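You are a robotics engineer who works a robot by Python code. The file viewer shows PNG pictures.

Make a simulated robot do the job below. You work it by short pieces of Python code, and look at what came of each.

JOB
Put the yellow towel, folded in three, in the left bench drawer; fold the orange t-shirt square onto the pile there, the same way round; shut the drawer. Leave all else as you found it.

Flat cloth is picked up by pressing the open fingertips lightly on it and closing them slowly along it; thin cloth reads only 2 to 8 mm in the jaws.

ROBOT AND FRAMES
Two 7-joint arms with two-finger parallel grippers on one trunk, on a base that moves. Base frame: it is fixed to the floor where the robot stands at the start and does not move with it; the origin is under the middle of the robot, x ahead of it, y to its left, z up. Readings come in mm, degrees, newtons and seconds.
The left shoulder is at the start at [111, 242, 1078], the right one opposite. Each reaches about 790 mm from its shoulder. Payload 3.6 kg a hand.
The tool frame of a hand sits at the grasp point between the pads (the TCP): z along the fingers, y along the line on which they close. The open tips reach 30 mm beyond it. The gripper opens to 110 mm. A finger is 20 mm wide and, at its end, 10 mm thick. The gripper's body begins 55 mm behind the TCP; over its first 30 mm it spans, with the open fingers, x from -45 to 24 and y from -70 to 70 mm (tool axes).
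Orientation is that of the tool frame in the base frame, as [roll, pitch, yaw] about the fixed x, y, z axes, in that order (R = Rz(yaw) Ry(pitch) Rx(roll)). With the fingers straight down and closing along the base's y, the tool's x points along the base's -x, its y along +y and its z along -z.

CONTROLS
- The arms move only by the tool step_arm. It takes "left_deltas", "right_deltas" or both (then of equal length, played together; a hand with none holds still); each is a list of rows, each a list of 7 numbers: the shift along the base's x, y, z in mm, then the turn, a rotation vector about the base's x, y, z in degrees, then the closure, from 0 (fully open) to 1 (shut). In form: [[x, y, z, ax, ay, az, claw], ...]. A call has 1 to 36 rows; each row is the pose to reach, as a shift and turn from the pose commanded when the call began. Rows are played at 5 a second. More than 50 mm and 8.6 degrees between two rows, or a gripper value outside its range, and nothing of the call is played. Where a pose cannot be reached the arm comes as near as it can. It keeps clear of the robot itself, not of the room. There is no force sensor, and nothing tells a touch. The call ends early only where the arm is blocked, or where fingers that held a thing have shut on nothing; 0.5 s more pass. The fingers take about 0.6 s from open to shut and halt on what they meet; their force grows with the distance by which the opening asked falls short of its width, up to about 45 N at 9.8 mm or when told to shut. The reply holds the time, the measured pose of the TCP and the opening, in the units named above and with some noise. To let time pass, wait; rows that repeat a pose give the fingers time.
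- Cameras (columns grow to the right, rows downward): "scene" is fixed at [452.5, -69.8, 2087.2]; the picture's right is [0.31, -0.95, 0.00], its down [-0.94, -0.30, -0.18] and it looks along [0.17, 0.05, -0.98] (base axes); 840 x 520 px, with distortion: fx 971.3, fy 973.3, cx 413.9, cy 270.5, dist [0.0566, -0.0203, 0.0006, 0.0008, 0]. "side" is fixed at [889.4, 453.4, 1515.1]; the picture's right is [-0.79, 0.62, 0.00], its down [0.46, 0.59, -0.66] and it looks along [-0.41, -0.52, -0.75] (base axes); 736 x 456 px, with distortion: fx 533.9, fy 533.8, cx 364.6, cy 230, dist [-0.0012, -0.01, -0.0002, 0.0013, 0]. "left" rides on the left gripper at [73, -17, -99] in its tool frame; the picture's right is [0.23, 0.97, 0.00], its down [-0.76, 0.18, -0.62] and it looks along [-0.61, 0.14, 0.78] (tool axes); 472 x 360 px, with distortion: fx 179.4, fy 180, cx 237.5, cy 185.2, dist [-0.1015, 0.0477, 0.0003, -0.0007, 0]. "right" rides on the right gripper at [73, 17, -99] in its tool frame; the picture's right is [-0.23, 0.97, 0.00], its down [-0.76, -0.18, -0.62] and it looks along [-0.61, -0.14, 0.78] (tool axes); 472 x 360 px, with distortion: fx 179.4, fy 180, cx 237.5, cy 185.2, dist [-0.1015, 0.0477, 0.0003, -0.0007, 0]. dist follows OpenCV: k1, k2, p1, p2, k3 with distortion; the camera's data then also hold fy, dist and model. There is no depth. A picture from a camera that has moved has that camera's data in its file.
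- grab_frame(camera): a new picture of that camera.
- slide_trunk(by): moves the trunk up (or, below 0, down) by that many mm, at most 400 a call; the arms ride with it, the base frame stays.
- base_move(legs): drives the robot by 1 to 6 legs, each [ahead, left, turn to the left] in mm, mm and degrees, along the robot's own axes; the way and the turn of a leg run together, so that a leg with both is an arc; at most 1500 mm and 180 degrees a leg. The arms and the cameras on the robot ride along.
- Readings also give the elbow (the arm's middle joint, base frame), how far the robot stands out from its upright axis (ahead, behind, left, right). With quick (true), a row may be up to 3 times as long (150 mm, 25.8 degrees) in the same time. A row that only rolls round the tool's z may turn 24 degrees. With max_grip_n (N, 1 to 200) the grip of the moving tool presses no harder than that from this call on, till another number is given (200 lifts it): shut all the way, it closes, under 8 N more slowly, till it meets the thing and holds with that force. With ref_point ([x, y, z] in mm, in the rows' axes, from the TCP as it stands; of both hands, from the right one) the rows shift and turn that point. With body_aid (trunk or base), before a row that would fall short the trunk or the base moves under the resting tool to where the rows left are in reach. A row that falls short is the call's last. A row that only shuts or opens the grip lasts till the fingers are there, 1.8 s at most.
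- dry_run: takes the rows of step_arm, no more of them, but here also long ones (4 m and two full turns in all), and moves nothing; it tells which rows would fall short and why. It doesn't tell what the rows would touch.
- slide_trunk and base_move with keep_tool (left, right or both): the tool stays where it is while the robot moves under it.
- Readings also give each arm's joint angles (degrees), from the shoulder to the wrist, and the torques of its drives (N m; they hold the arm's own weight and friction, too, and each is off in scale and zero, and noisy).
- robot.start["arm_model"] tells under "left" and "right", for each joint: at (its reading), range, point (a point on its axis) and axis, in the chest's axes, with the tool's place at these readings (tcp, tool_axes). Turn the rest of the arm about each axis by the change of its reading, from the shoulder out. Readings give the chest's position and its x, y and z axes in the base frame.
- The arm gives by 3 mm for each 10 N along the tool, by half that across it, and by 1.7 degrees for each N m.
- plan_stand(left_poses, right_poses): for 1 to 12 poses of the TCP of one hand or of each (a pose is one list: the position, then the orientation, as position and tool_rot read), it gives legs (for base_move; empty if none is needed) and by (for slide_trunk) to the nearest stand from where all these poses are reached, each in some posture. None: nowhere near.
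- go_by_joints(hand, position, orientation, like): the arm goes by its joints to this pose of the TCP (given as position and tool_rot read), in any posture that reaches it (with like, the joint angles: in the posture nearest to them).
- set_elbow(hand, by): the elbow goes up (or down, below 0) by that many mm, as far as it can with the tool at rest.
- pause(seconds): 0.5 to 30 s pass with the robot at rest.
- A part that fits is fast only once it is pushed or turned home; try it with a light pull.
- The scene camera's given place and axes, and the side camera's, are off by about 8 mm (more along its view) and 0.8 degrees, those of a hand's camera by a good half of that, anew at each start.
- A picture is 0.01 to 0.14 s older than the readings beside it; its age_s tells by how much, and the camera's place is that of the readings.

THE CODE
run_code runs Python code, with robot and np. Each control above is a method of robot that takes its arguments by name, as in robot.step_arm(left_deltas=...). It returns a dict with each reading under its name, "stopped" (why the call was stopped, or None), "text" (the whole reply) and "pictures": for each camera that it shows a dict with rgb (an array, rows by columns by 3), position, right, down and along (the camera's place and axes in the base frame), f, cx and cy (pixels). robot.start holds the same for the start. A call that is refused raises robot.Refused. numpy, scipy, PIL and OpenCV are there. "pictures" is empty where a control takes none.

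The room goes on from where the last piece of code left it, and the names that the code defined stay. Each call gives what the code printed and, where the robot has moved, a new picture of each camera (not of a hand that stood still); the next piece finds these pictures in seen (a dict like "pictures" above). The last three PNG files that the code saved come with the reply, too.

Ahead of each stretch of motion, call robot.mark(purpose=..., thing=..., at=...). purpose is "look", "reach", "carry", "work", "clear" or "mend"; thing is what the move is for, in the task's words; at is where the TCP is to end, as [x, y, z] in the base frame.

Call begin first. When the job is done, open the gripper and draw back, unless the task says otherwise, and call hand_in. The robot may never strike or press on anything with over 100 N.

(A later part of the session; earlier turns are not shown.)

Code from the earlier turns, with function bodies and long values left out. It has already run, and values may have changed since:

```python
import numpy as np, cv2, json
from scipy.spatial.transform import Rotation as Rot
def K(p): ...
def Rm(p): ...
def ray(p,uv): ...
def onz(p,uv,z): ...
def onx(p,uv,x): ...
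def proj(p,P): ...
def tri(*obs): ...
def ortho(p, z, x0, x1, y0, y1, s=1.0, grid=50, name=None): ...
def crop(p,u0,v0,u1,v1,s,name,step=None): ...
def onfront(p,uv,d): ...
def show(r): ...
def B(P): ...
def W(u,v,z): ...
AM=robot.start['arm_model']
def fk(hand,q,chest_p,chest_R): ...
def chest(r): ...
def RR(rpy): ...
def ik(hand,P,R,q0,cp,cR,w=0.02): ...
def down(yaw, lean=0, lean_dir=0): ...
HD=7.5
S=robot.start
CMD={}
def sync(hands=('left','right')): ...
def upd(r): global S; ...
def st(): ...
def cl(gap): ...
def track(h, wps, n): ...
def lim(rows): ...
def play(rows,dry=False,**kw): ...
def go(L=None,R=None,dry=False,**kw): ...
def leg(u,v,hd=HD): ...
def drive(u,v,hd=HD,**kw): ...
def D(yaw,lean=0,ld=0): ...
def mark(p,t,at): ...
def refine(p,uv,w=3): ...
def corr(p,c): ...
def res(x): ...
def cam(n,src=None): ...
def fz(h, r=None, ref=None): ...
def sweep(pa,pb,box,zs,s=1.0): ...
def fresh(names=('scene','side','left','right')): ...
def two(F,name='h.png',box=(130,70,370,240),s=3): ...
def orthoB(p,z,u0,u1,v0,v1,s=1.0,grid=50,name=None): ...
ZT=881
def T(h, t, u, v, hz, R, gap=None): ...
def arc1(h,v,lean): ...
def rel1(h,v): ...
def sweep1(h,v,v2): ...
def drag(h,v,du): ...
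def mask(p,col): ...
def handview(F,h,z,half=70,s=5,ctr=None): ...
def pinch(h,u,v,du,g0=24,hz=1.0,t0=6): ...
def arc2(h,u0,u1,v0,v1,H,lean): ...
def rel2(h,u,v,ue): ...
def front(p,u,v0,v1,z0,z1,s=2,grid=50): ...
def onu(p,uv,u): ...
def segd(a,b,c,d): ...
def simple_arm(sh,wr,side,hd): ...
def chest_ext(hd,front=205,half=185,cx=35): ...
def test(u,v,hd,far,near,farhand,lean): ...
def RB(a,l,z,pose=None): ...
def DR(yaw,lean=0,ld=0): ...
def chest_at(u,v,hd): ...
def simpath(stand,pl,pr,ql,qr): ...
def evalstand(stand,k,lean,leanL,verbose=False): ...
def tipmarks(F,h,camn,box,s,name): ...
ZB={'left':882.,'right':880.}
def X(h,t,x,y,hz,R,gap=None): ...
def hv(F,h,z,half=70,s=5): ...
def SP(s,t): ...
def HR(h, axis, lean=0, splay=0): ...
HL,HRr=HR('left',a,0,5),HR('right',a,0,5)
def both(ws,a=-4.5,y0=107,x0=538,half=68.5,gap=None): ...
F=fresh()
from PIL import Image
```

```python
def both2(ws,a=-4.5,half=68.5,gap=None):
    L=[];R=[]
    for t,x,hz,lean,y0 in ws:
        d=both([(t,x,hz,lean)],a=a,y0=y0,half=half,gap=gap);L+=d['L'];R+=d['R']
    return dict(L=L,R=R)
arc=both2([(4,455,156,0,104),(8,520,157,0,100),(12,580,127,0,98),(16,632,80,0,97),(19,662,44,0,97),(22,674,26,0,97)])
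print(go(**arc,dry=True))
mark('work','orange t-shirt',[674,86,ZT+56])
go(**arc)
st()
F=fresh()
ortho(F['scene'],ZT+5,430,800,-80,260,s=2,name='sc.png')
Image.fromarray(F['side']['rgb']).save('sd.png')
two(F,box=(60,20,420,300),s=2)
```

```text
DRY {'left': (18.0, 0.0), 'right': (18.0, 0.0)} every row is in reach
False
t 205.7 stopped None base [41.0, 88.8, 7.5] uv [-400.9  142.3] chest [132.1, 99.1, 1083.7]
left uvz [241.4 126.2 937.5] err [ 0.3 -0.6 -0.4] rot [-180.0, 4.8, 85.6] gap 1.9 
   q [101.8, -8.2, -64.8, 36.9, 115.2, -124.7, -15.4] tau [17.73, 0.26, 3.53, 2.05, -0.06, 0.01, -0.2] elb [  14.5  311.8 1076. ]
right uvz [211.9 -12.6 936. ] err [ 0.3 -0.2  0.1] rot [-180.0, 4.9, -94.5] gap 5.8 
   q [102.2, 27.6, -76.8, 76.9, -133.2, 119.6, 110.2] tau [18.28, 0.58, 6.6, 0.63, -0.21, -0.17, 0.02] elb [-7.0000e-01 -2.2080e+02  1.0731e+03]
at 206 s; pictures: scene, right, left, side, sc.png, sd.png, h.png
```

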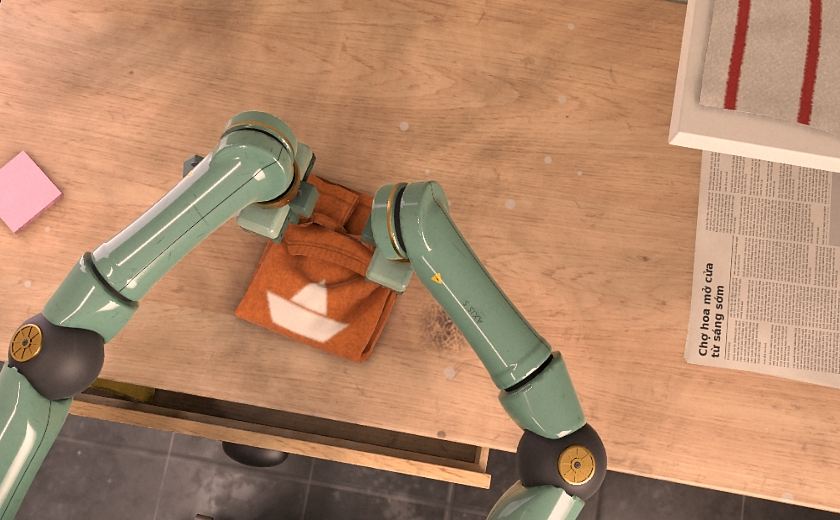

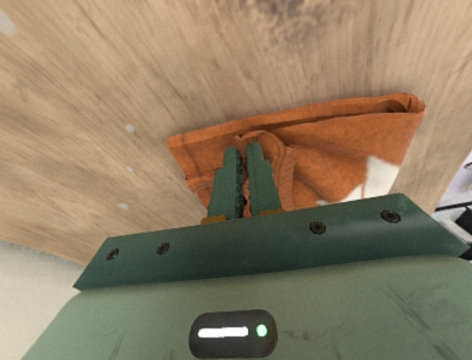

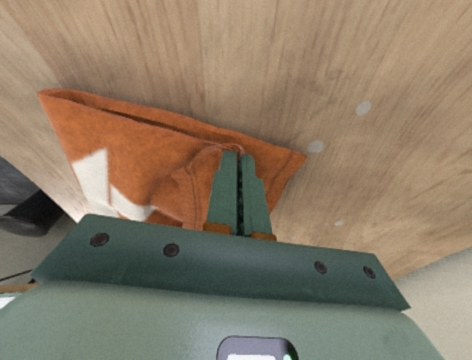

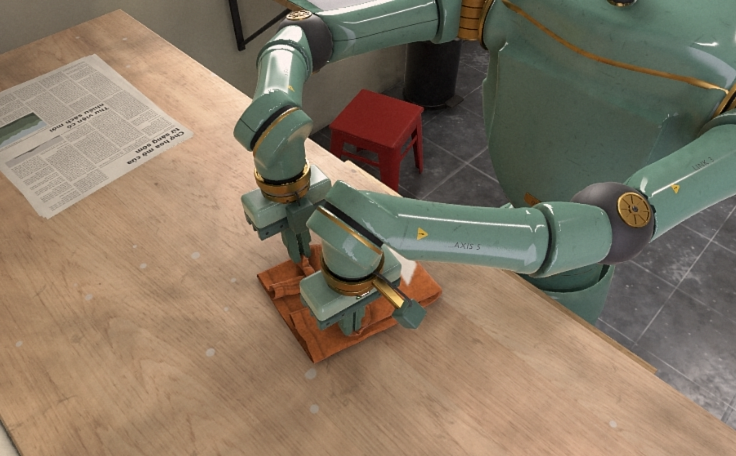

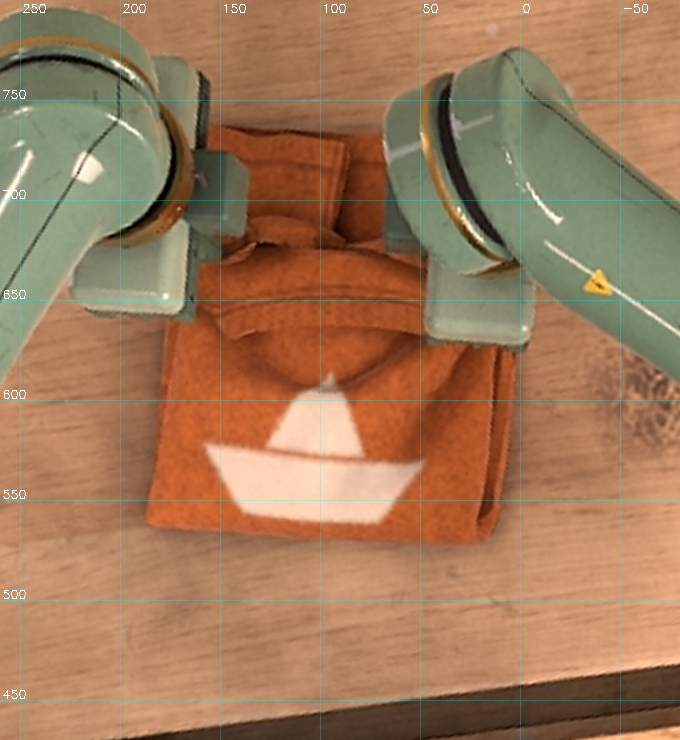

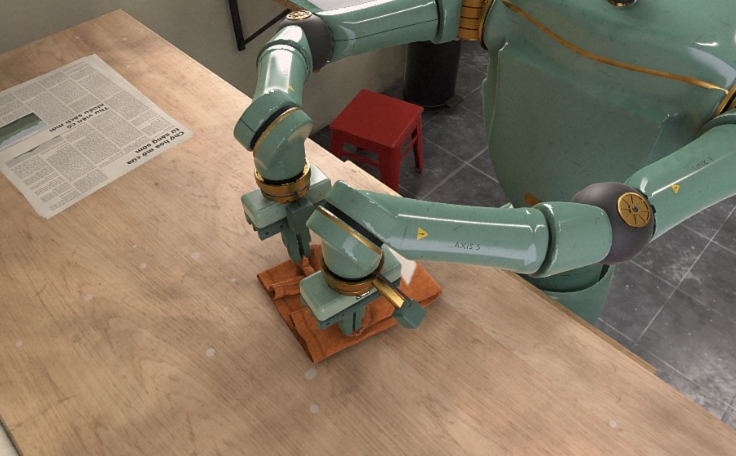

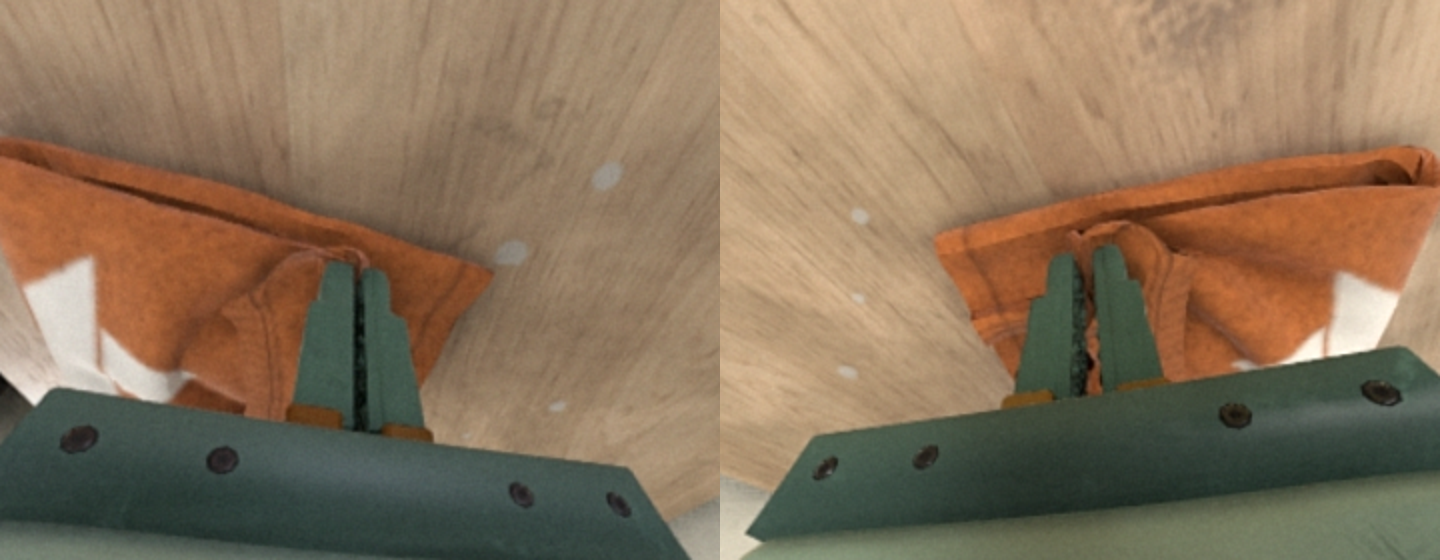

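```python
ql=S['left_joints'] if 'left_joints' in S else None
print([k for k in S.keys()])
ql=[101.8, -8.2, -64.8, 36.9, 115.2, -124.7, -15.4];qr=[102.2, 27.6, -76.8, 76.9, -133.2, 119.6, 110.2]
print(AM['left']['range'],AM['right']['range'])
def tp(h,u,v,hz,R): return (W(u,v,ZB[h]+hz),R)
Lh=lambda lean,sp=0,a=HD:HR('left',a,lean,sp);Rh=lambda lean,sp=0,a=HD:HR('right',a,lean,sp)
print('left pulls')
pl=[tp('left',230,130,70,Lh(0,5,-4.5)),tp('left',120,170,70,Lh(8,3,0)),tp('left',-24,200,40,Lh(15)),tp('left',-24,200,-70,Lh(15))]
pr=[tp('right',210,-12,70,Rh(0,5,-4.5))]*4
simpath((-401,142,0),pl,pr,ql,qr)
print('right pulls')
pl=[tp('left',230,130,70,Lh(0,5,-4.5))]+[tp('left',230,200,70,Lh(0,5,-4.5))]*3
pr=[tp('right',210,-12,70,Rh(0,5,-4.5)),tp('right',110,20,70,Rh(8,3,0)),tp('right',-24,60,40,Rh(15)),tp('right',-24,60,-70,Rh(15))]
simpath((-401,142,0),pl,pr,ql,qr)
print('pinch + lay')
for stand in [(-545,130,0),(-545,110,0),(-545,150,0)]:
    print(stand)
    pl=[];pr=[]
    for (u,v,hz,a,lean) in [(105,86,5,-4.5,6),(60,110,200,0,3),(-60,180,200,9,0),(-100,198,100,9,0),(-180,196,0,9,0),(-240,195,-120,9,0)]:
        n=np.array([-np.sin(np.radians(a-HD)),np.cos(np.radians(a-HD))])*64
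        pl.append(tp('left',u+n[0],v+n[1],hz,Lh(lean,5,a)));pr.append(tp('right',u-n[0],v-n[1],hz,Rh(lean,5,a)))
    simpath(stand,pl,pr,ql,qr)
```

```text
['stopped', 'text', 'time', 'left_position', 'left_tool_rot', 'left_finger_gap', 'left_joint angles', 'left_joint torques', 'left_elbow', 'right_position', 'right_tool_rot', 'right_finger_gap', 'right_joint angles', 'right_joint torques', 'right_elbow', 'trunk travel left (down, up)', 'robot x, y, heading', 'stands out', 'chest position', 'chest axes', 'pictures', 'arm_model', "left joints allow a turn about the tool's z of", "right joints allow a turn about the tool's z of", 'stopped in row 8 (left hand)']
[[-66.0, 170.0], [-23.0, 147.0], [-147.0, 147.0], [2.0, 144.0], [-164.0, 164.0], [-164.0, 164.0], [-172.0, 172.0]] [[-66.0, 170.0], [-23.0, 147.0], [-147.0, 147.0], [2.0, 144.0], [-164.0, 164.0], [-164.0, 164.0], [-172.0, 172.0]]
left pulls
[ 106.   -6.  -65.   42.  124. -131.   -8.] 0 [ 108.   28.  -77.   76. -132.  124.  108.] 0 sep 149 elbz 1096 1099
[ 106.   18.  -75.   98.  130. -124.   24.] 0 [ 108.   28.  -77.   76. -132.  124.  108.] 0 sep 209 elbz 1093 1099
[ 115.   23.  -86.  135.  128. -117.   62.] 0 [ 108.   28.  -77.   76. -132.  124.  108.] 0 sep 324 elbz 1132 1099
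[  97.   22.  -96.  135.  104. -117.   62.] 0 [ 108.   28.  -77.   76. -132.  124.  108.] 0 sep 344 elbz 1035 1099
right pulls
[ 106.   -6.  -65.   42.  124. -131.   -8.] 0 [ 108.   28.  -77.   76. -132.  124.  108.] 0 sep 149 elbz 1096 1099
[ 104.    7.  -66.   56.  130. -135.   -4.] 0 [ 105.   34.  -73.  109. -137.  127.  127.] 0 sep 222 elbz 1085 1087
[ 104.    7.  -66.   56.  130. -135.   -4.] 0 [ 103.   26.  -75.  138. -146.  135.  149.] 0 sep 300 elbz 1085 1074
[ 104.    7.  -66.   56.  130. -135.   -4.] 0 [  90.   28.  -90.  138. -162.  125.  154.] 0 sep 323 elbz 1085 1002
pinch + lay
(-545, 130, 0)
[  97.    1.  -65.   49.  108. -118.  -18.] 0 [ 100.   21.  -77.   74. -138.  113.  116.] 0 sep 133 elbz 1049 1058
[ 123.    5.  -75.   50.  149. -139.    4.] 0 [ 124.   15.  -80.   64. -129.  134.  100.] 0 sep 133 elbz 1183 1187
[ 130.   31.  -83.   96.  163. -129.   28.] 0 [ 122.   13.  -71.   85. -126.  139.  114.] 0 sep 133 elbz 1203 1179
[ 117.   40.  -81.  117.  147. -118.   30.] 0 [ 107.   13.  -70.  102. -132.  133.  130.] 0 sep 133 elbz 1138 1098
[ 104.   44.  -84.  138.  128. -109.   41.] 0 [  91.   14.  -74.  122. -142.  129.  148.] 0 sep 133 elbz 1077 1014
[  85.   43.  -97.  144.   97. -103.   46.] 7 [  76.   15.  -88.  129. -159.  121.  158.] 0 sep 133 elbz 992 930
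(-545, 110, 0)
[  96.    4.  -64.   53.  109. -119.  -18.] 0 [ 100.   18.  -77.   72. -139.  113.  117.] 0 sep 133 elbz 1044 1059
[ 123.    8.  -76.   53.  150. -139.    4.] 0 [ 124.   12.  -79.   62. -129.  134.  101.] 0 sep 133 elbz 1182 1188
[ 131.   34.  -83.   97.  163. -130.   27.] 0 [ 122.    9.  -71.   82. -126.  138.  115.] 0 sep 133 elbz 1201 1180
[ 117.   44.  -81.  118.  148. -119.   28.] 0 [ 107.    9.  -70.   99. -133.  132.  131.] 0 sep 133 elbz 1137 1100
[ 104.   49.  -83.  140.  129. -109.   38.] 0 [  92.   10.  -75.  119. -143.  129.  148.] 0 sep 133 elbz 1077 1015
[  89.   47. -101.  144.   95.  -97.   40.] 13 [  76.   11.  -89.  125. -158.  120.  158.] 0 sep 133 elbz 1009 931
(-545, 150, 0)
[  98.   -3.  -65.   45.  107. -116.  -20.] 0 [  99.   24.  -76.   76. -138.  113.  115.] 0 sep 133 elbz 1055 1058
[ 123.    1.  -74.   46.  148. -139.    4.] 0 [ 124.   18.  -80.   66. -129.  135.   99.] 0 sep 133 elbz 1183 1186
[ 130.   28.  -82.   94.  162. -128.   29.] 0 [ 122.   16.  -71.   87. -125.  139.  113.] 0 sep 133 elbz 1205 1178
[ 117.   37.  -81.  115.  147. -118.   32.] 0 [ 106.   17.  -69.  105. -131.  133.  130.] 0 sep 133 elbz 1140 1097
[ 104.   39.  -84.  137.  128. -109.   44.] 0 [  91.   18.  -73.  125. -141.  129.  147.] 0 sep 133 elbz 1077 1013
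[  83.   38.  -95.  144.   98. -107.   51.] 0 [  76.   19.  -88.  132. -159.  121.  157.] 0 sep 133 elbz 978 930
at 206 s; pictures: none, as the robot has not moved
```

```python
dn=both2([(2,676,18,0,95)])
mark('work','orange t-shirt',[676,84,ZT+48]);go(**dn)
a=both2([(3,676,19,0,95)],gap=30);b=both2([(7,674,70,0,95)],gap=30)
L=a['L']+b['L']+[T('left',12,110,165,75,Lh(8,3,1),30),T('left',18,-29,185,22,Lh(15),30)]
Rr=a['R']+b['R']+[X('right',10,660,15,85,HR('right',-4.5,3,5),30)]
mark('clear','orange t-shirt',W(-37,185,ZT+52))
go(L=L,R=Rr)
st()
F=fresh()
ortho(F['scene'],ZT+8,430,800,-80,260,s=2,name='sc.png')
Image.fromarray(F['left']['rgb']).resize((944,720),Image.BICUBIC).save('l.png')
orthoB(F['left'],825,-120,60,100,300,4,name='o.png')
```

```text
t 211.3 stopped None base [41.0, 88.8, 7.5] uv [-400.9  142.3] chest [132.2, 99.2, 1083.8]
left uvz [-36.7 184.7 933.2] err [ 0.1 -0.3  0.2] rot [165.1, 0.0, 97.4] gap 30.1 
   q [108.3, 18.9, -84.3, 134.6, 126.2, -122.8, 67.1] tau [11.6, -0.28, 6.8, -0.89, 0.01, -0.18, -0.2] elb [  13.5  455.2 1101.1]
right uvz [201.9 -14.3 994.3] err [ 0.8 -0.3 -0.5] rot [-177.1, 5.2, -94.3] gap 29.9 
   q [108.8, 29.2, -76.6, 80.7, -132.6, 123.9, 110.6] tau [18.14, 0.15, 6.8, -0.13, -0.07, -0.05, -0.02] elb [  -5.9 -229.2 1106.1]
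at 211 s; pictures: scene, right, left, side, sc.png, l.png, o.png
```

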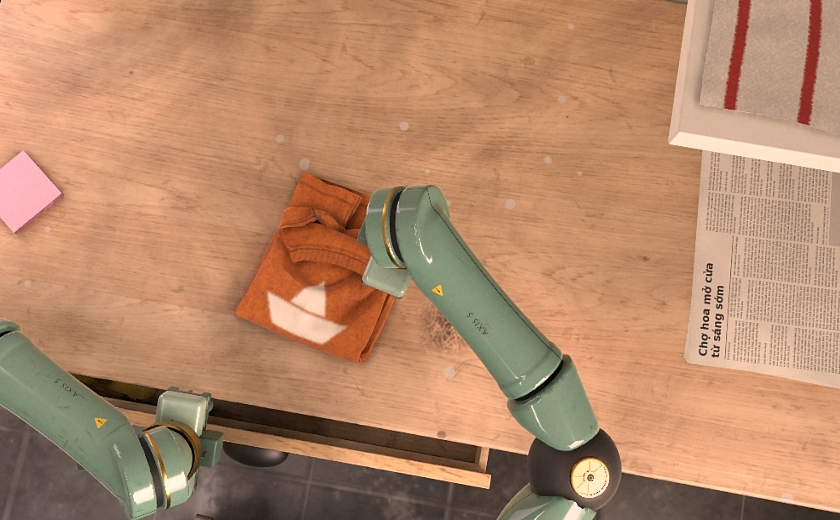

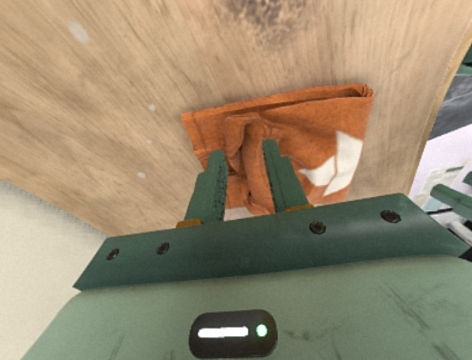

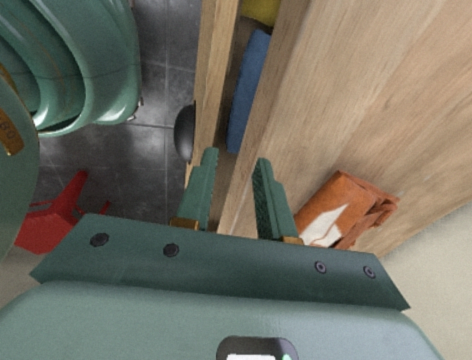

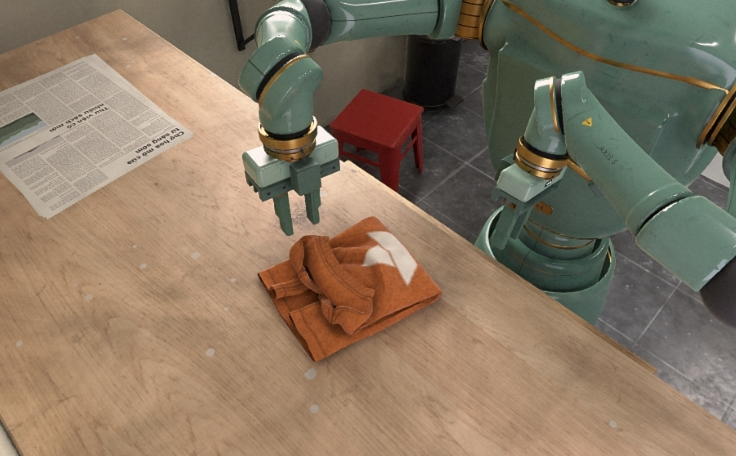

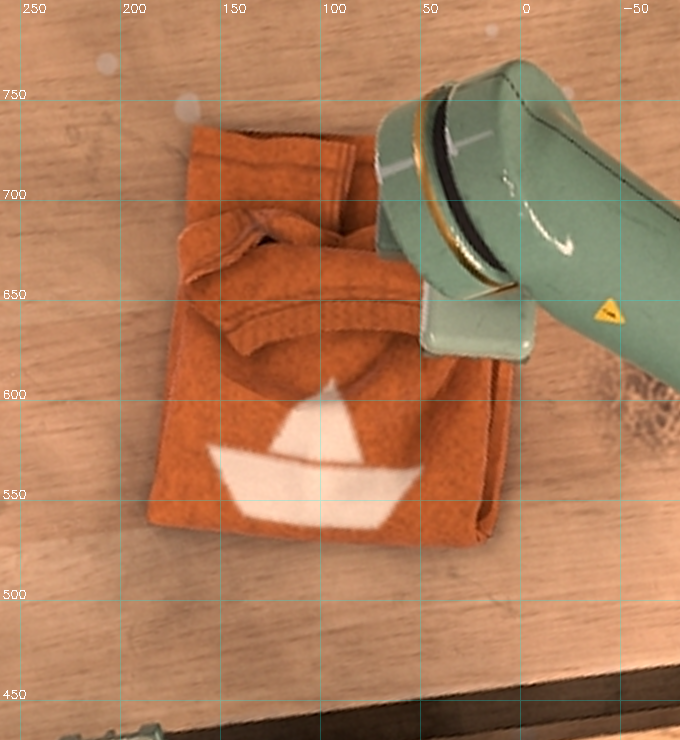

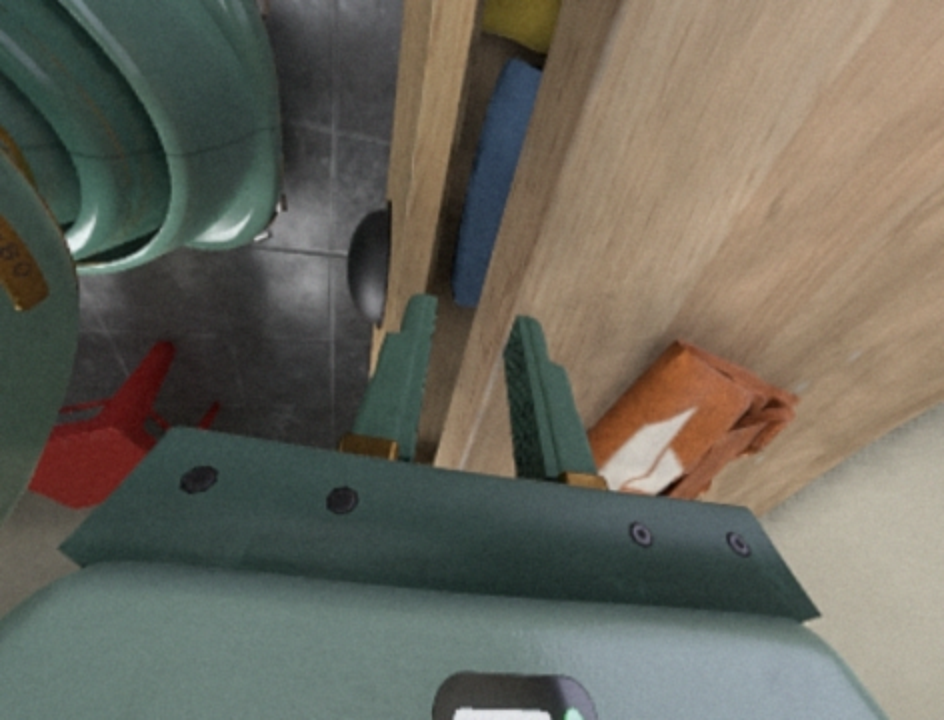

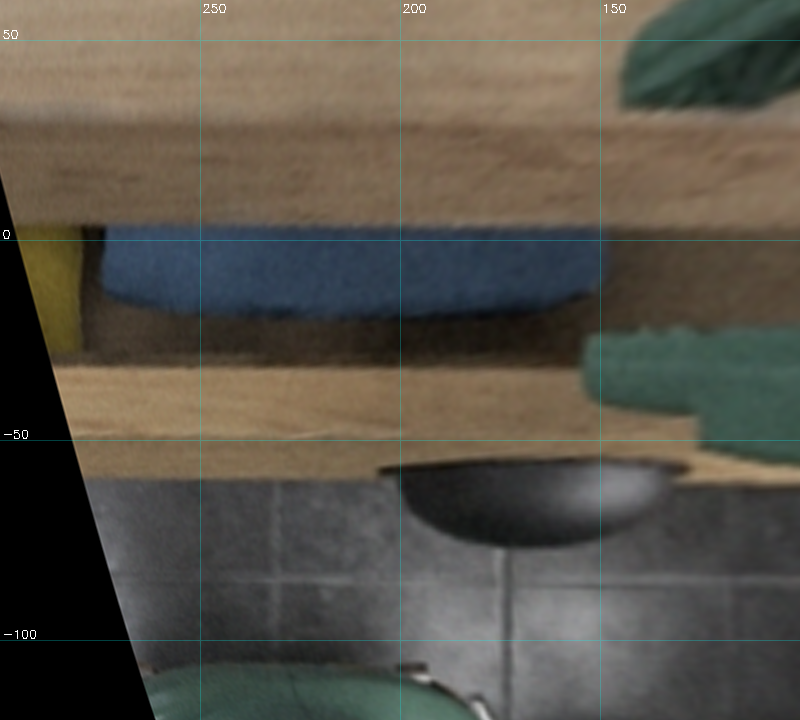

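```python
mark('reach','left bench drawer',W(-47,185,839))
go(L=[T('left',3,-39,185,-20,Lh(15),32),T('left',7,-39,185,-72,Lh(15),32)])
st()
F=fresh()
Image.fromarray(F['left']['rgb']).resize((944,720),Image.BICUBIC).save('l.png')
```

```text
t 213.1 stopped None base [41.0, 88.8, 7.5] uv [-400.9  142.3] chest [132.3, 99.2, 1083.6]
left uvz [-46.6 184.4 838.4] err [ 0.2 -0.6 -0.6] rot [165.0, -0.1, 97.5] gap 33.0 
   q [93.5, 18.6, -94.0, 135.4, 106.2, -122.8, 68.2] tau [11.03, -0.31, 6.27, 1.18, -0.11, -0.19, -0.19] elb [   8.3  453.8 1017.1]
right uvz [201.7 -14.3 994.4] err [ 0.6 -0.4 -0.4] rot [-177.1, 5.2, -94.3] gap 29.9 
   q [108.8, 29.3, -76.6, 80.7, -132.5, 124.0, 110.6] tau [18.2, 0.59, 6.8, -0.06, -0.05, -0.11, -0.02] elb [  -5.9 -229.2 1106.1]
at 213 s; pictures: scene, left, side, l.png
```

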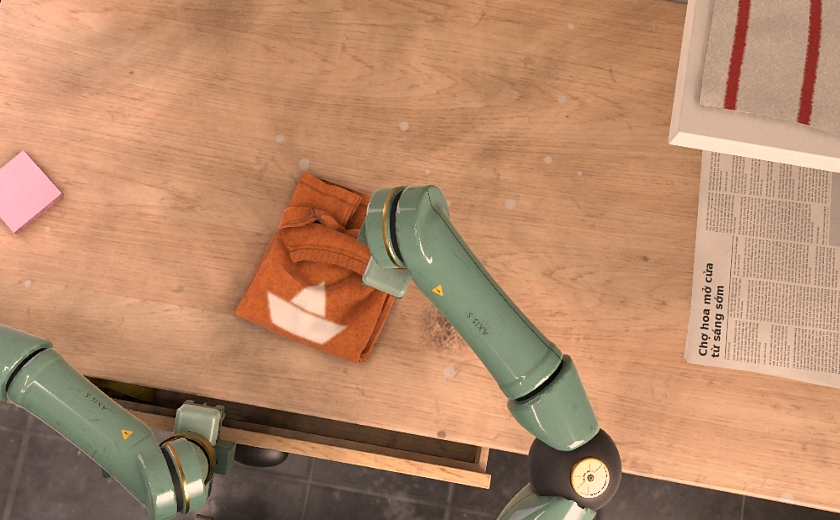

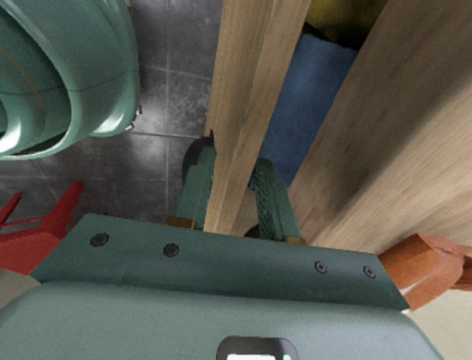

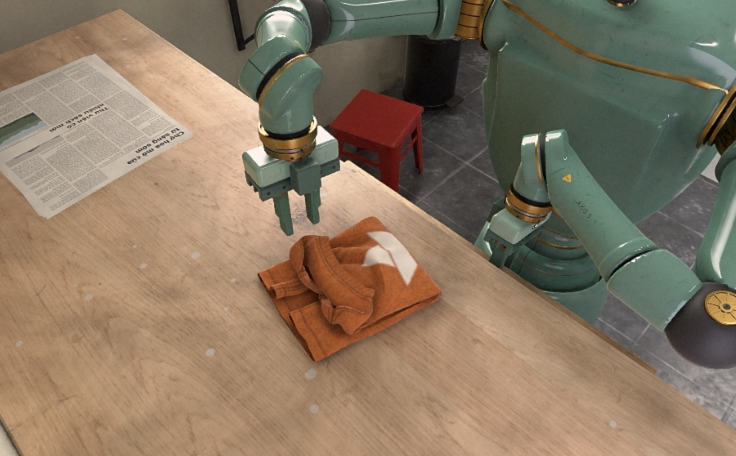

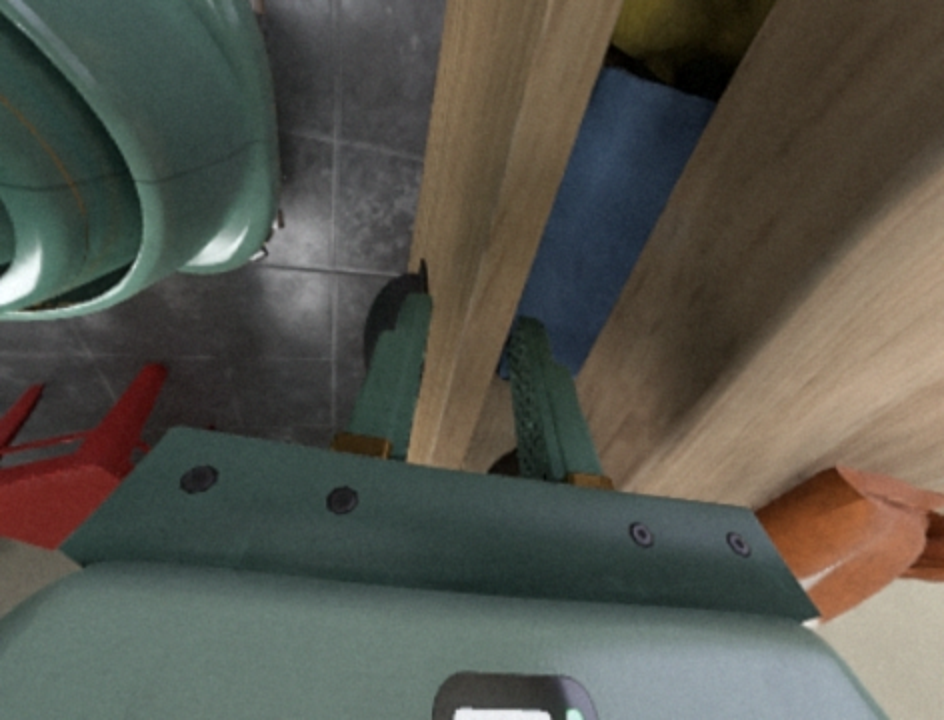

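```python
mark('work','left bench drawer',W(-319,185,839))
drive(-673,142.3)
st()
F=fresh()
ortho(F['scene'],ZT+8,430,800,-80,260,s=2,name='sc.png')
orthoB(F['side'],755,-350,0,-170,440,1.8,name='o.png')
orthoB(F['left'],755,-350,0,50,440,2,name='l.png')
```

```text
t 219.0 stopped None base [-230.0, 53.3, 7.3] uv [-674.2  142.5] chest [-138.2, 63.7, 1083.5]
left uvz [-319.8  185.2  838.7] err [0. 0. 0.] rot [165.0, 0.1, 97.4] gap 30.7 
   q [93.5, 18.8, -93.9, 135.6, 106.1, -122.8, 68.1] tau [10.54, -0.3, 6.04, 1.22, -0.03, -0.2, -0.16] elb [-264.8  455.5 1017. ]
right uvz [-71.2 -13.9 994.4] err [0. 0. 0.] rot [-177.1, 5.2, -94.3] gap 29.9 
   q [108.8, 29.3, -76.6, 80.7, -132.5, 124.0, 110.6] tau [18.37, 0.14, 6.81, -0.06, -0.05, -0.04, -0.04] elb [-279.1 -228.5 1105.9]
at 219 s; pictures: scene, right, left, side, sc.png, o.png, l.png
```

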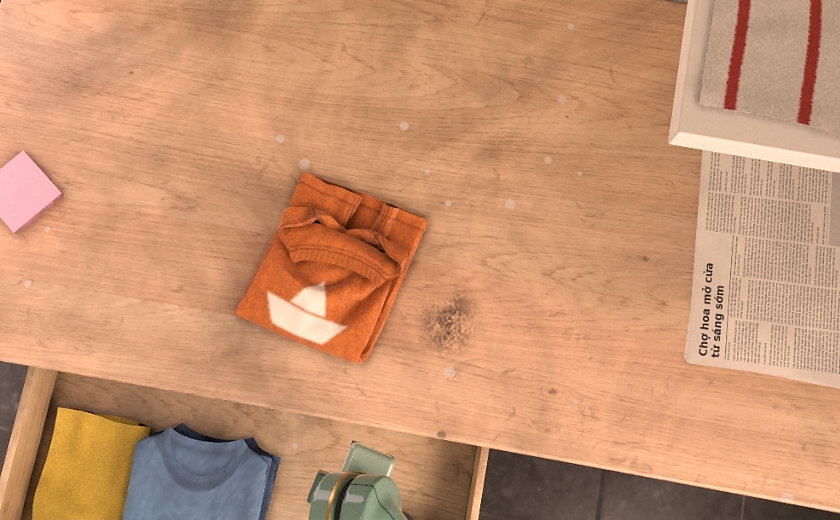

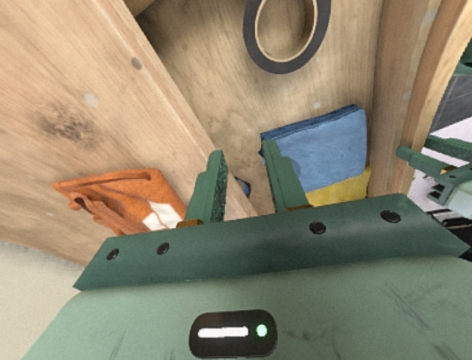

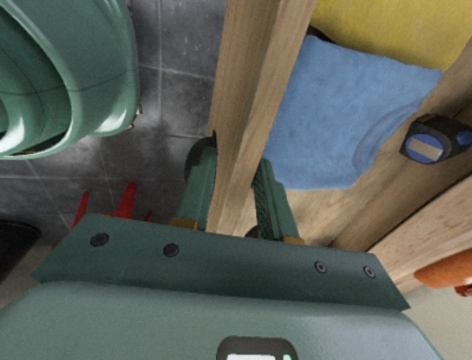

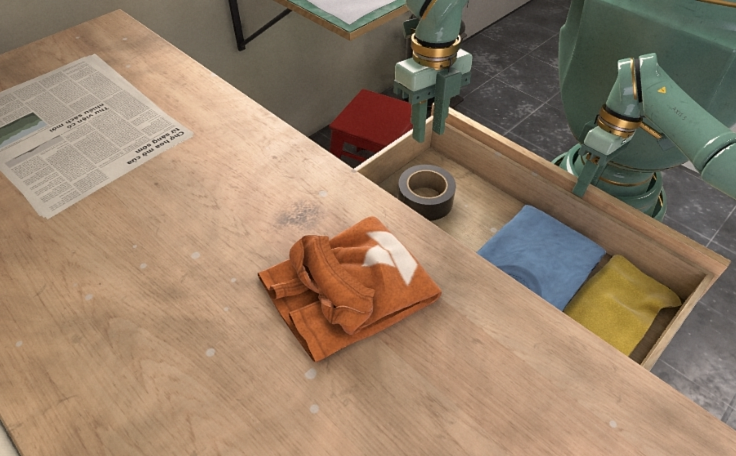

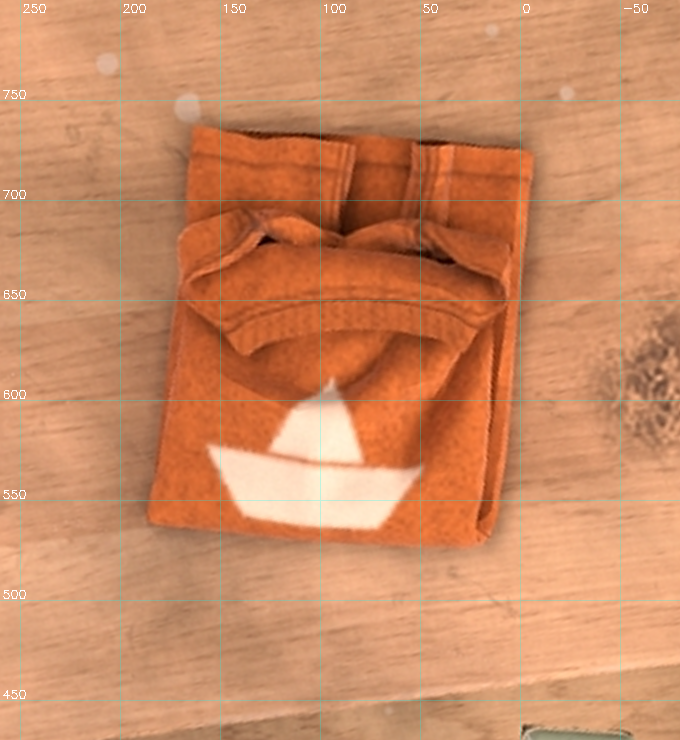

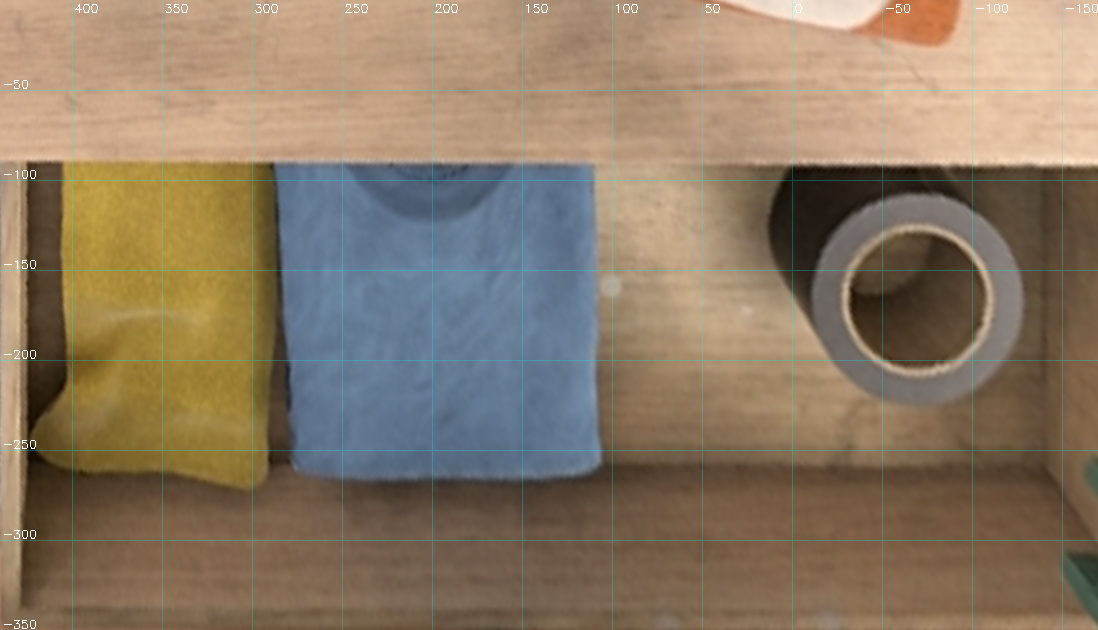

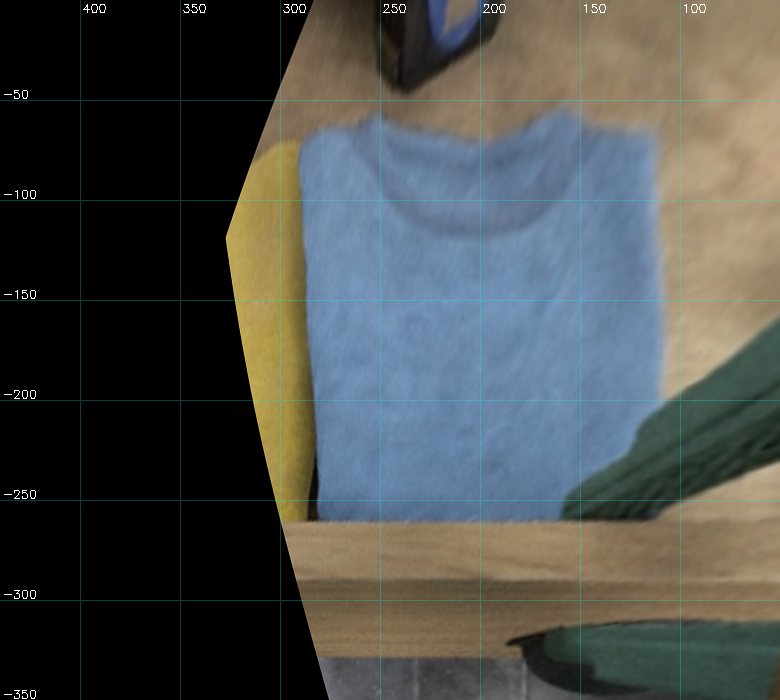

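```python
AX=-4.0
def pair(c,a,half):
    n=np.array([-np.sin(np.radians(a)),np.cos(np.radians(a))]);return np.array(c)+half*n,np.array(c)-half*n
cP=np.array([533+4+17,100.0])
for stand in [(-565,160,0),(-570,165,0),(-560,150,0),(-570,150,-4),(-570,175,-4)]:
    print(stand)
    pl=[];pr=[]
    for (c,hz,a,lean) in [(cP,4,AX,6),(cP+[-15,5],120,AX,4),(cP+[-40,25],245,0,8),(W(-20,170,0)[:2],245,7,8),(W(-75,198,0)[:2],125,9,4),(W(-180,196,0)[:2],0,9,0),(W(-247,195,0)[:2],-118,9,0)]:
        l,r=pair(c,a,64)
        pl.append((np.r_[l,882+hz],Lh(lean,5,a)));pr.append((np.r_[r,880+hz],Rh(lean,5,a)))
    simpath(stand,pl,pr,[101.8, -8.2, -64.8, 36.9, 115.2, -124.7, -15.4],qr)
F=fresh()
crop(F['side'],470,180,736,380,4,'sd.png')
crop(F['side'],230,200,470,380,4,'sd2.png')
crop(F['right'],20,130,240,260,4,'r.png')
```

```text
(-565, 160, 0)
[ 105.  -16.  -69.   15.  106. -107.  -38.] 0 [ 100.   22.  -77.   67. -137.  111.  109.] 0 sep 133 elbz 1088 1062
[ 117.  -17.  -61.   11.  114. -124.  -30.] 7 [ 115.   19.  -79.   62. -132.  125.  102.] 0 sep 133 elbz 1151 1135
[ 129.  -15.  -55.   11.  123. -140.  -16.] 3 [ 130.   12.  -83.   52. -130.  134.   90.] 0 sep 133 elbz 1216 1215
[ 136.  -16.  -77.    2.  164. -164.    6.] 83 [ 129.   16.  -75.   76. -129.  137.  103.] 0 sep 133 elbz 1237 1210
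[ 124.  -17.  -80.    2.  164. -164.    6.] 166 [ 111.   17.  -71.   98. -133.  132.  122.] 0 sep 131 elbz 1179 1120
[ 106.  -23.  -91.    2.  159. -150.   -1.] 258 [  91.   20.  -73.  123. -141.  129.  142.] 0 sep 126 elbz 1085 1015
[  83.  -23.  -91.    2.  130. -121.  -22.] 294 [  75.   21.  -86.  131. -158.  121.  153.] 0 sep 126 elbz 976 932
(-570, 165, 0)
[ 105.  -18.  -68.   11.  105. -105.  -41.] 5 [ 101.   21.  -77.   66. -137.  111.  108.] 0 sep 133 elbz 1091 1062
[ 116.  -17.  -59.   11.  111. -124.  -30.] 12 [ 115.   19.  -79.   60. -132.  125.  100.] 0 sep 133 elbz 1151 1136
[ 129.  -15.  -52.   11.  119. -139.  -16.] 8 [ 130.   12.  -83.   50. -130.  134.   88.] 0 sep 133 elbz 1215 1215
[ 136.  -17.  -76.    2.  164. -164.    6.] 78 [ 129.   16.  -75.   75. -129.  137.  102.] 0 sep 133 elbz 1236 1210
[ 124.  -17.  -80.    2.  164. -163.    6.] 161 [ 111.   18.  -71.   97. -133.  132.  121.] 0 sep 131 elbz 1179 1120
[ 106.  -23.  -91.    2.  158. -149.   -2.] 252 [  91.   21.  -72.  123. -141.  128.  141.] 0 sep 126 elbz 1085 1015
[  83.  -23.  -91.    2.  130. -121.  -23.] 289 [  75.   23.  -85.  131. -158.  120.  152.] 0 sep 127 elbz 977 932
(-560, 150, 0)
[ 101.   -8.  -66.   31.  105. -111.  -29.] 0 [ 100.   21.  -77.   69. -137.  112.  111.] 0 sep 133 elbz 1071 1061
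[ 116.  -14.  -60.   15.  115. -127.  -27.] 0 [ 114.   18.  -79.   63. -133.  125.  103.] 0 sep 133 elbz 1148 1135
[ 127.   -8.  -60.   25.  133. -144.   -6.] 0 [ 130.   12.  -82.   53. -130.  134.   92.] 0 sep 133 elbz 1205 1215
[ 130.   21.  -77.   80.  157. -136.   24.] 0 [ 129.   14.  -75.   76. -129.  137.  105.] 0 sep 133 elbz 1214 1211
[ 116.   34.  -77.  108.  146. -124.   31.] 0 [ 111.   16.  -70.   97. -133.  132.  123.] 0 sep 133 elbz 1140 1120
[ 100.   39.  -80.  134.  129. -113.   43.] 0 [  91.   18.  -73.  123. -142.  129.  144.] 0 sep 133 elbz 1062 1014
[  79.   39.  -90.  143.  100. -111.   50.] 0 [  76.   19.  -87.  131. -159.  121.  155.] 0 sep 133 elbz 966 931
(-570, 150, -4)
[  99.   -0.  -65.   39.  106. -114.  -24.] 0 [ 102.   11.  -78.   56. -136.  110.  106.] 0 sep 133 elbz 1060 1067
[ 112.   -3.  -62.   31.  121. -132.  -16.] 0 [ 115.    8.  -80.   50. -132.  123.   97.] 0 sep 133 elbz 1131 1141
[ 126.    1.  -66.   35.  140. -145.   -0.] 0 [ 131.    0.  -83.   37. -130.  133.   83.] 0 sep 133 elbz 1200 1217
[ 131.   27.  -78.   82.  158. -137.   26.] 0 [ 129.    7.  -75.   67. -130.  136.  100.] 0 sep 133 elbz 1212 1213
[ 117.   40.  -77.  110.  147. -124.   32.] 0 [ 111.    9.  -71.   90. -134.  131.  118.] 0 sep 133 elbz 1140 1122
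[ 101.   45.  -80.  136.  129. -112.   43.] 0 [  92.   13.  -74.  116. -142.  128.  139.] 0 sep 133 elbz 1065 1016
[  80.   44.  -91.  144.   98. -108.   49.] 2 [  76.   15.  -86.  126. -158.  121.  150.] 0 sep 133 elbz 977 931
(-570, 175, -4)
[ 101.   -6.  -66.   30.  105. -111.  -28.] 0 [ 101.   15.  -78.   58. -136.  110.  104.] 0 sep 133 elbz 1071 1066
[ 116.  -13.  -60.   14.  114. -127.  -26.] 0 [ 115.   12.  -80.   53. -132.  124.   96.] 0 sep 133 elbz 1149 1140
[ 126.   -6.  -61.   25.  133. -144.   -4.] 0 [ 130.    5.  -84.   41. -130.  133.   83.] 0 sep 133 elbz 1204 1217
[ 131.   23.  -78.   80.  157. -136.   27.] 0 [ 129.   11.  -75.   70. -129.  136.   99.] 0 sep 133 elbz 1215 1211
[ 117.   35.  -77.  108.  146. -124.   34.] 0 [ 111.   14.  -71.   93. -133.  131.  117.] 0 sep 133 elbz 1142 1121
[ 101.   40.  -81.  134.  128. -112.   46.] 0 [  91.   18.  -73.  120. -141.  128.  138.] 0 sep 133 elbz 1065 1016
[  80.   38.  -91.  142.  100. -110.   54.] 0 [  76.   20.  -86.  129. -157.  120.  148.] 0 sep 133 elbz 969 932
at 219 s; pictures: sd.png, sd2.png, r.png
```

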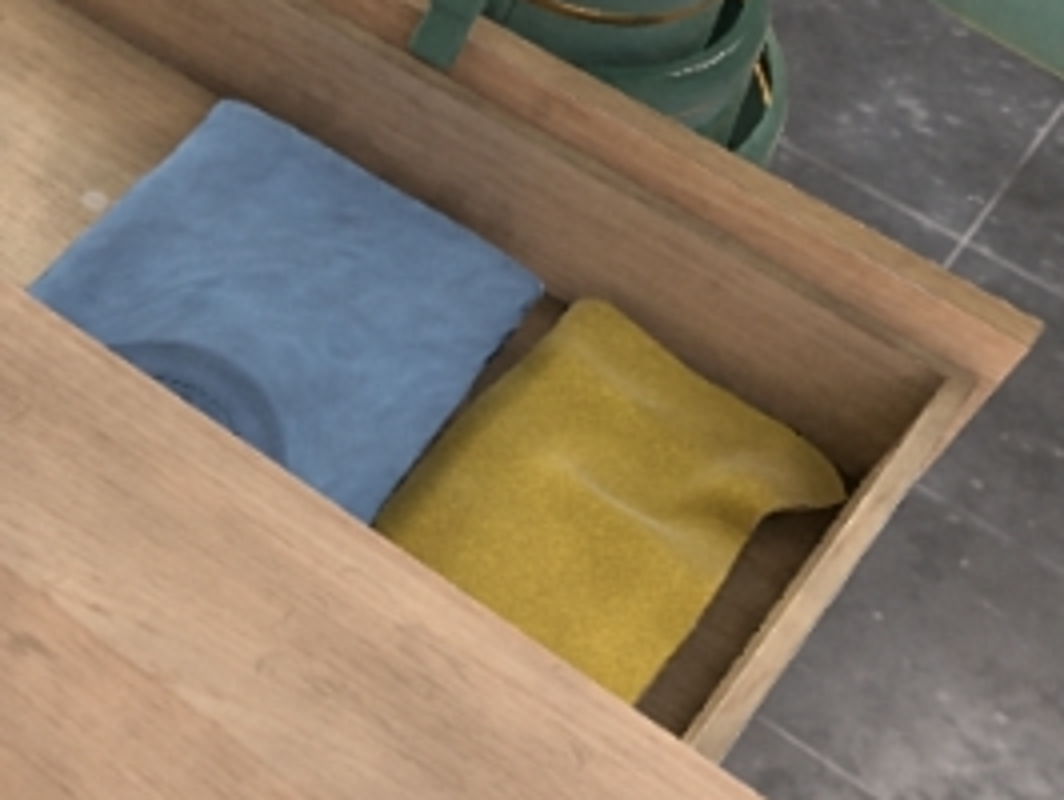

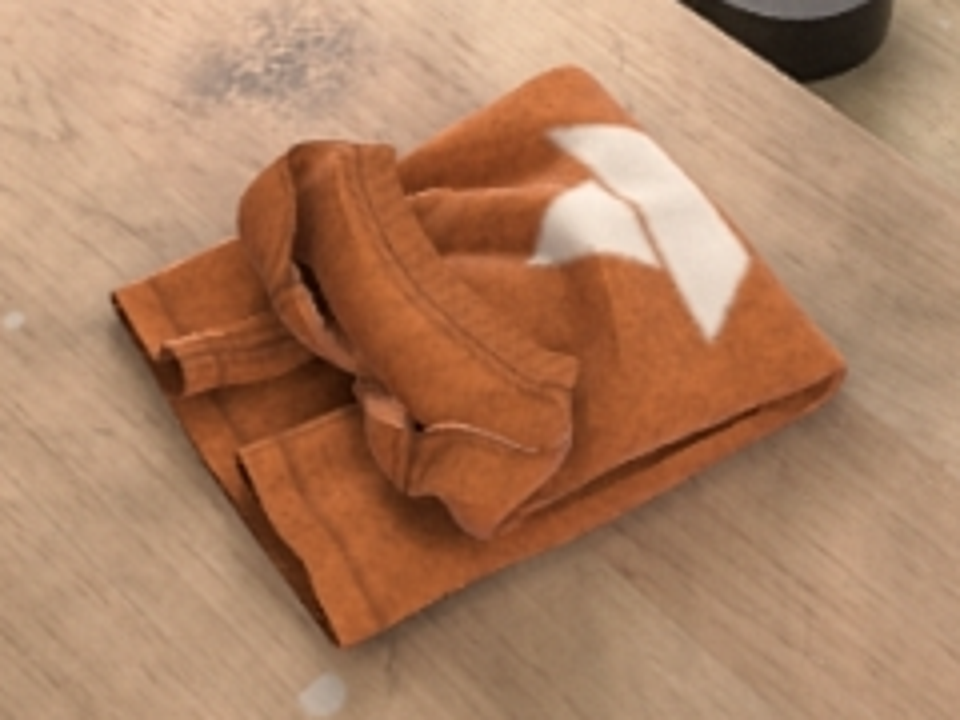

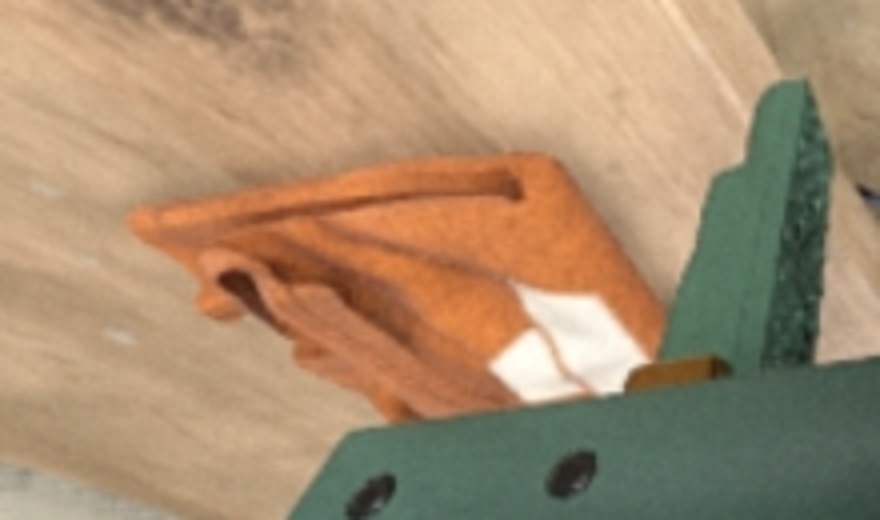

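```python
def pre(wp,stand):
    # where a waypoint must be now so that it is at wp after driving to stand=(u,v,hd rel. bench)
    t,P,R,g=wp
    bx,by,bh=S['robot x, y, heading']
    c1=W(stand[0],stand[1],0);h1=stand[2]+HD
    Rz=Rot.from_euler('z',bh-h1,degrees=True)
    return (t,np.array([bx,by,0])+Rz.apply(np.array(P)-c1),Rz*R,g)
stand=(-560,146,-1)
l,r=pair(cP,AX,64)
wl=pre(X('left',20,*l,45,Lh(6,5,AX),44),stand);wr=pre(X('right',18,*r,45,Rh(6,5,AX),44),stand)
print(B(wl[1]),B(wr[1]))
L=[T('left',2,-315,185,-52,Lh(15),32),T('left',5,-305,185,-5,Lh(15),34),T('left',11,-190,180,50,Lh(11,2,3),40),wl]
mark('reach','orange t-shirt',[*cP,ZT+34])
if go(L=L,R=[wr]):
    drive(stand[0],stand[1],HD+stand[2])
st()
F=fresh()
a=hv(F,'left',ZT+9,half=60,s=5);b=hv(F,'right',ZT+9,half=60,s=5)
Image.fromarray(np.hstack([a,b])).save('h.png')
two(F,name='h2.png',box=(100,50,380,260),s=2)
```

```text
[[  5.1 158.4 956.7]] [[-19.6  27.5 954.7]]
t 226.0 stopped None base [-116.8, 68.1, 6.6] uv [-560.   142.4] chest [-25.5, 80.6, 1083.2]
left uvz [119.4 152.7 956.2] err [0. 0. 0.] rot [174.1, 5.0, 85.3] gap 42.9 
   q [102.9, -6.4, -58.6, 33.7, 105.4, -120.8, -23.6] tau [18.62, -0.29, 3.38, 2.72, 0.11, 0.1, -0.13] elb [-138.5  319.8 1083. ]
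right uvz [ 92.9  21.9 954.9] err [0. 0. 0.] rot [-174.0, 4.9, -93.3] gap 45.0 
   q [105.6, 17.9, -77.8, 65.0, -135.4, 115.5, 108.2] tau [19.61, 0.52, 6.2, 0.61, -0.1, -0.16, -0.02] elb [-148.7 -172.2 1089. ]
at 226 s; pictures: scene, right, left, side, h.png, h2.png
```

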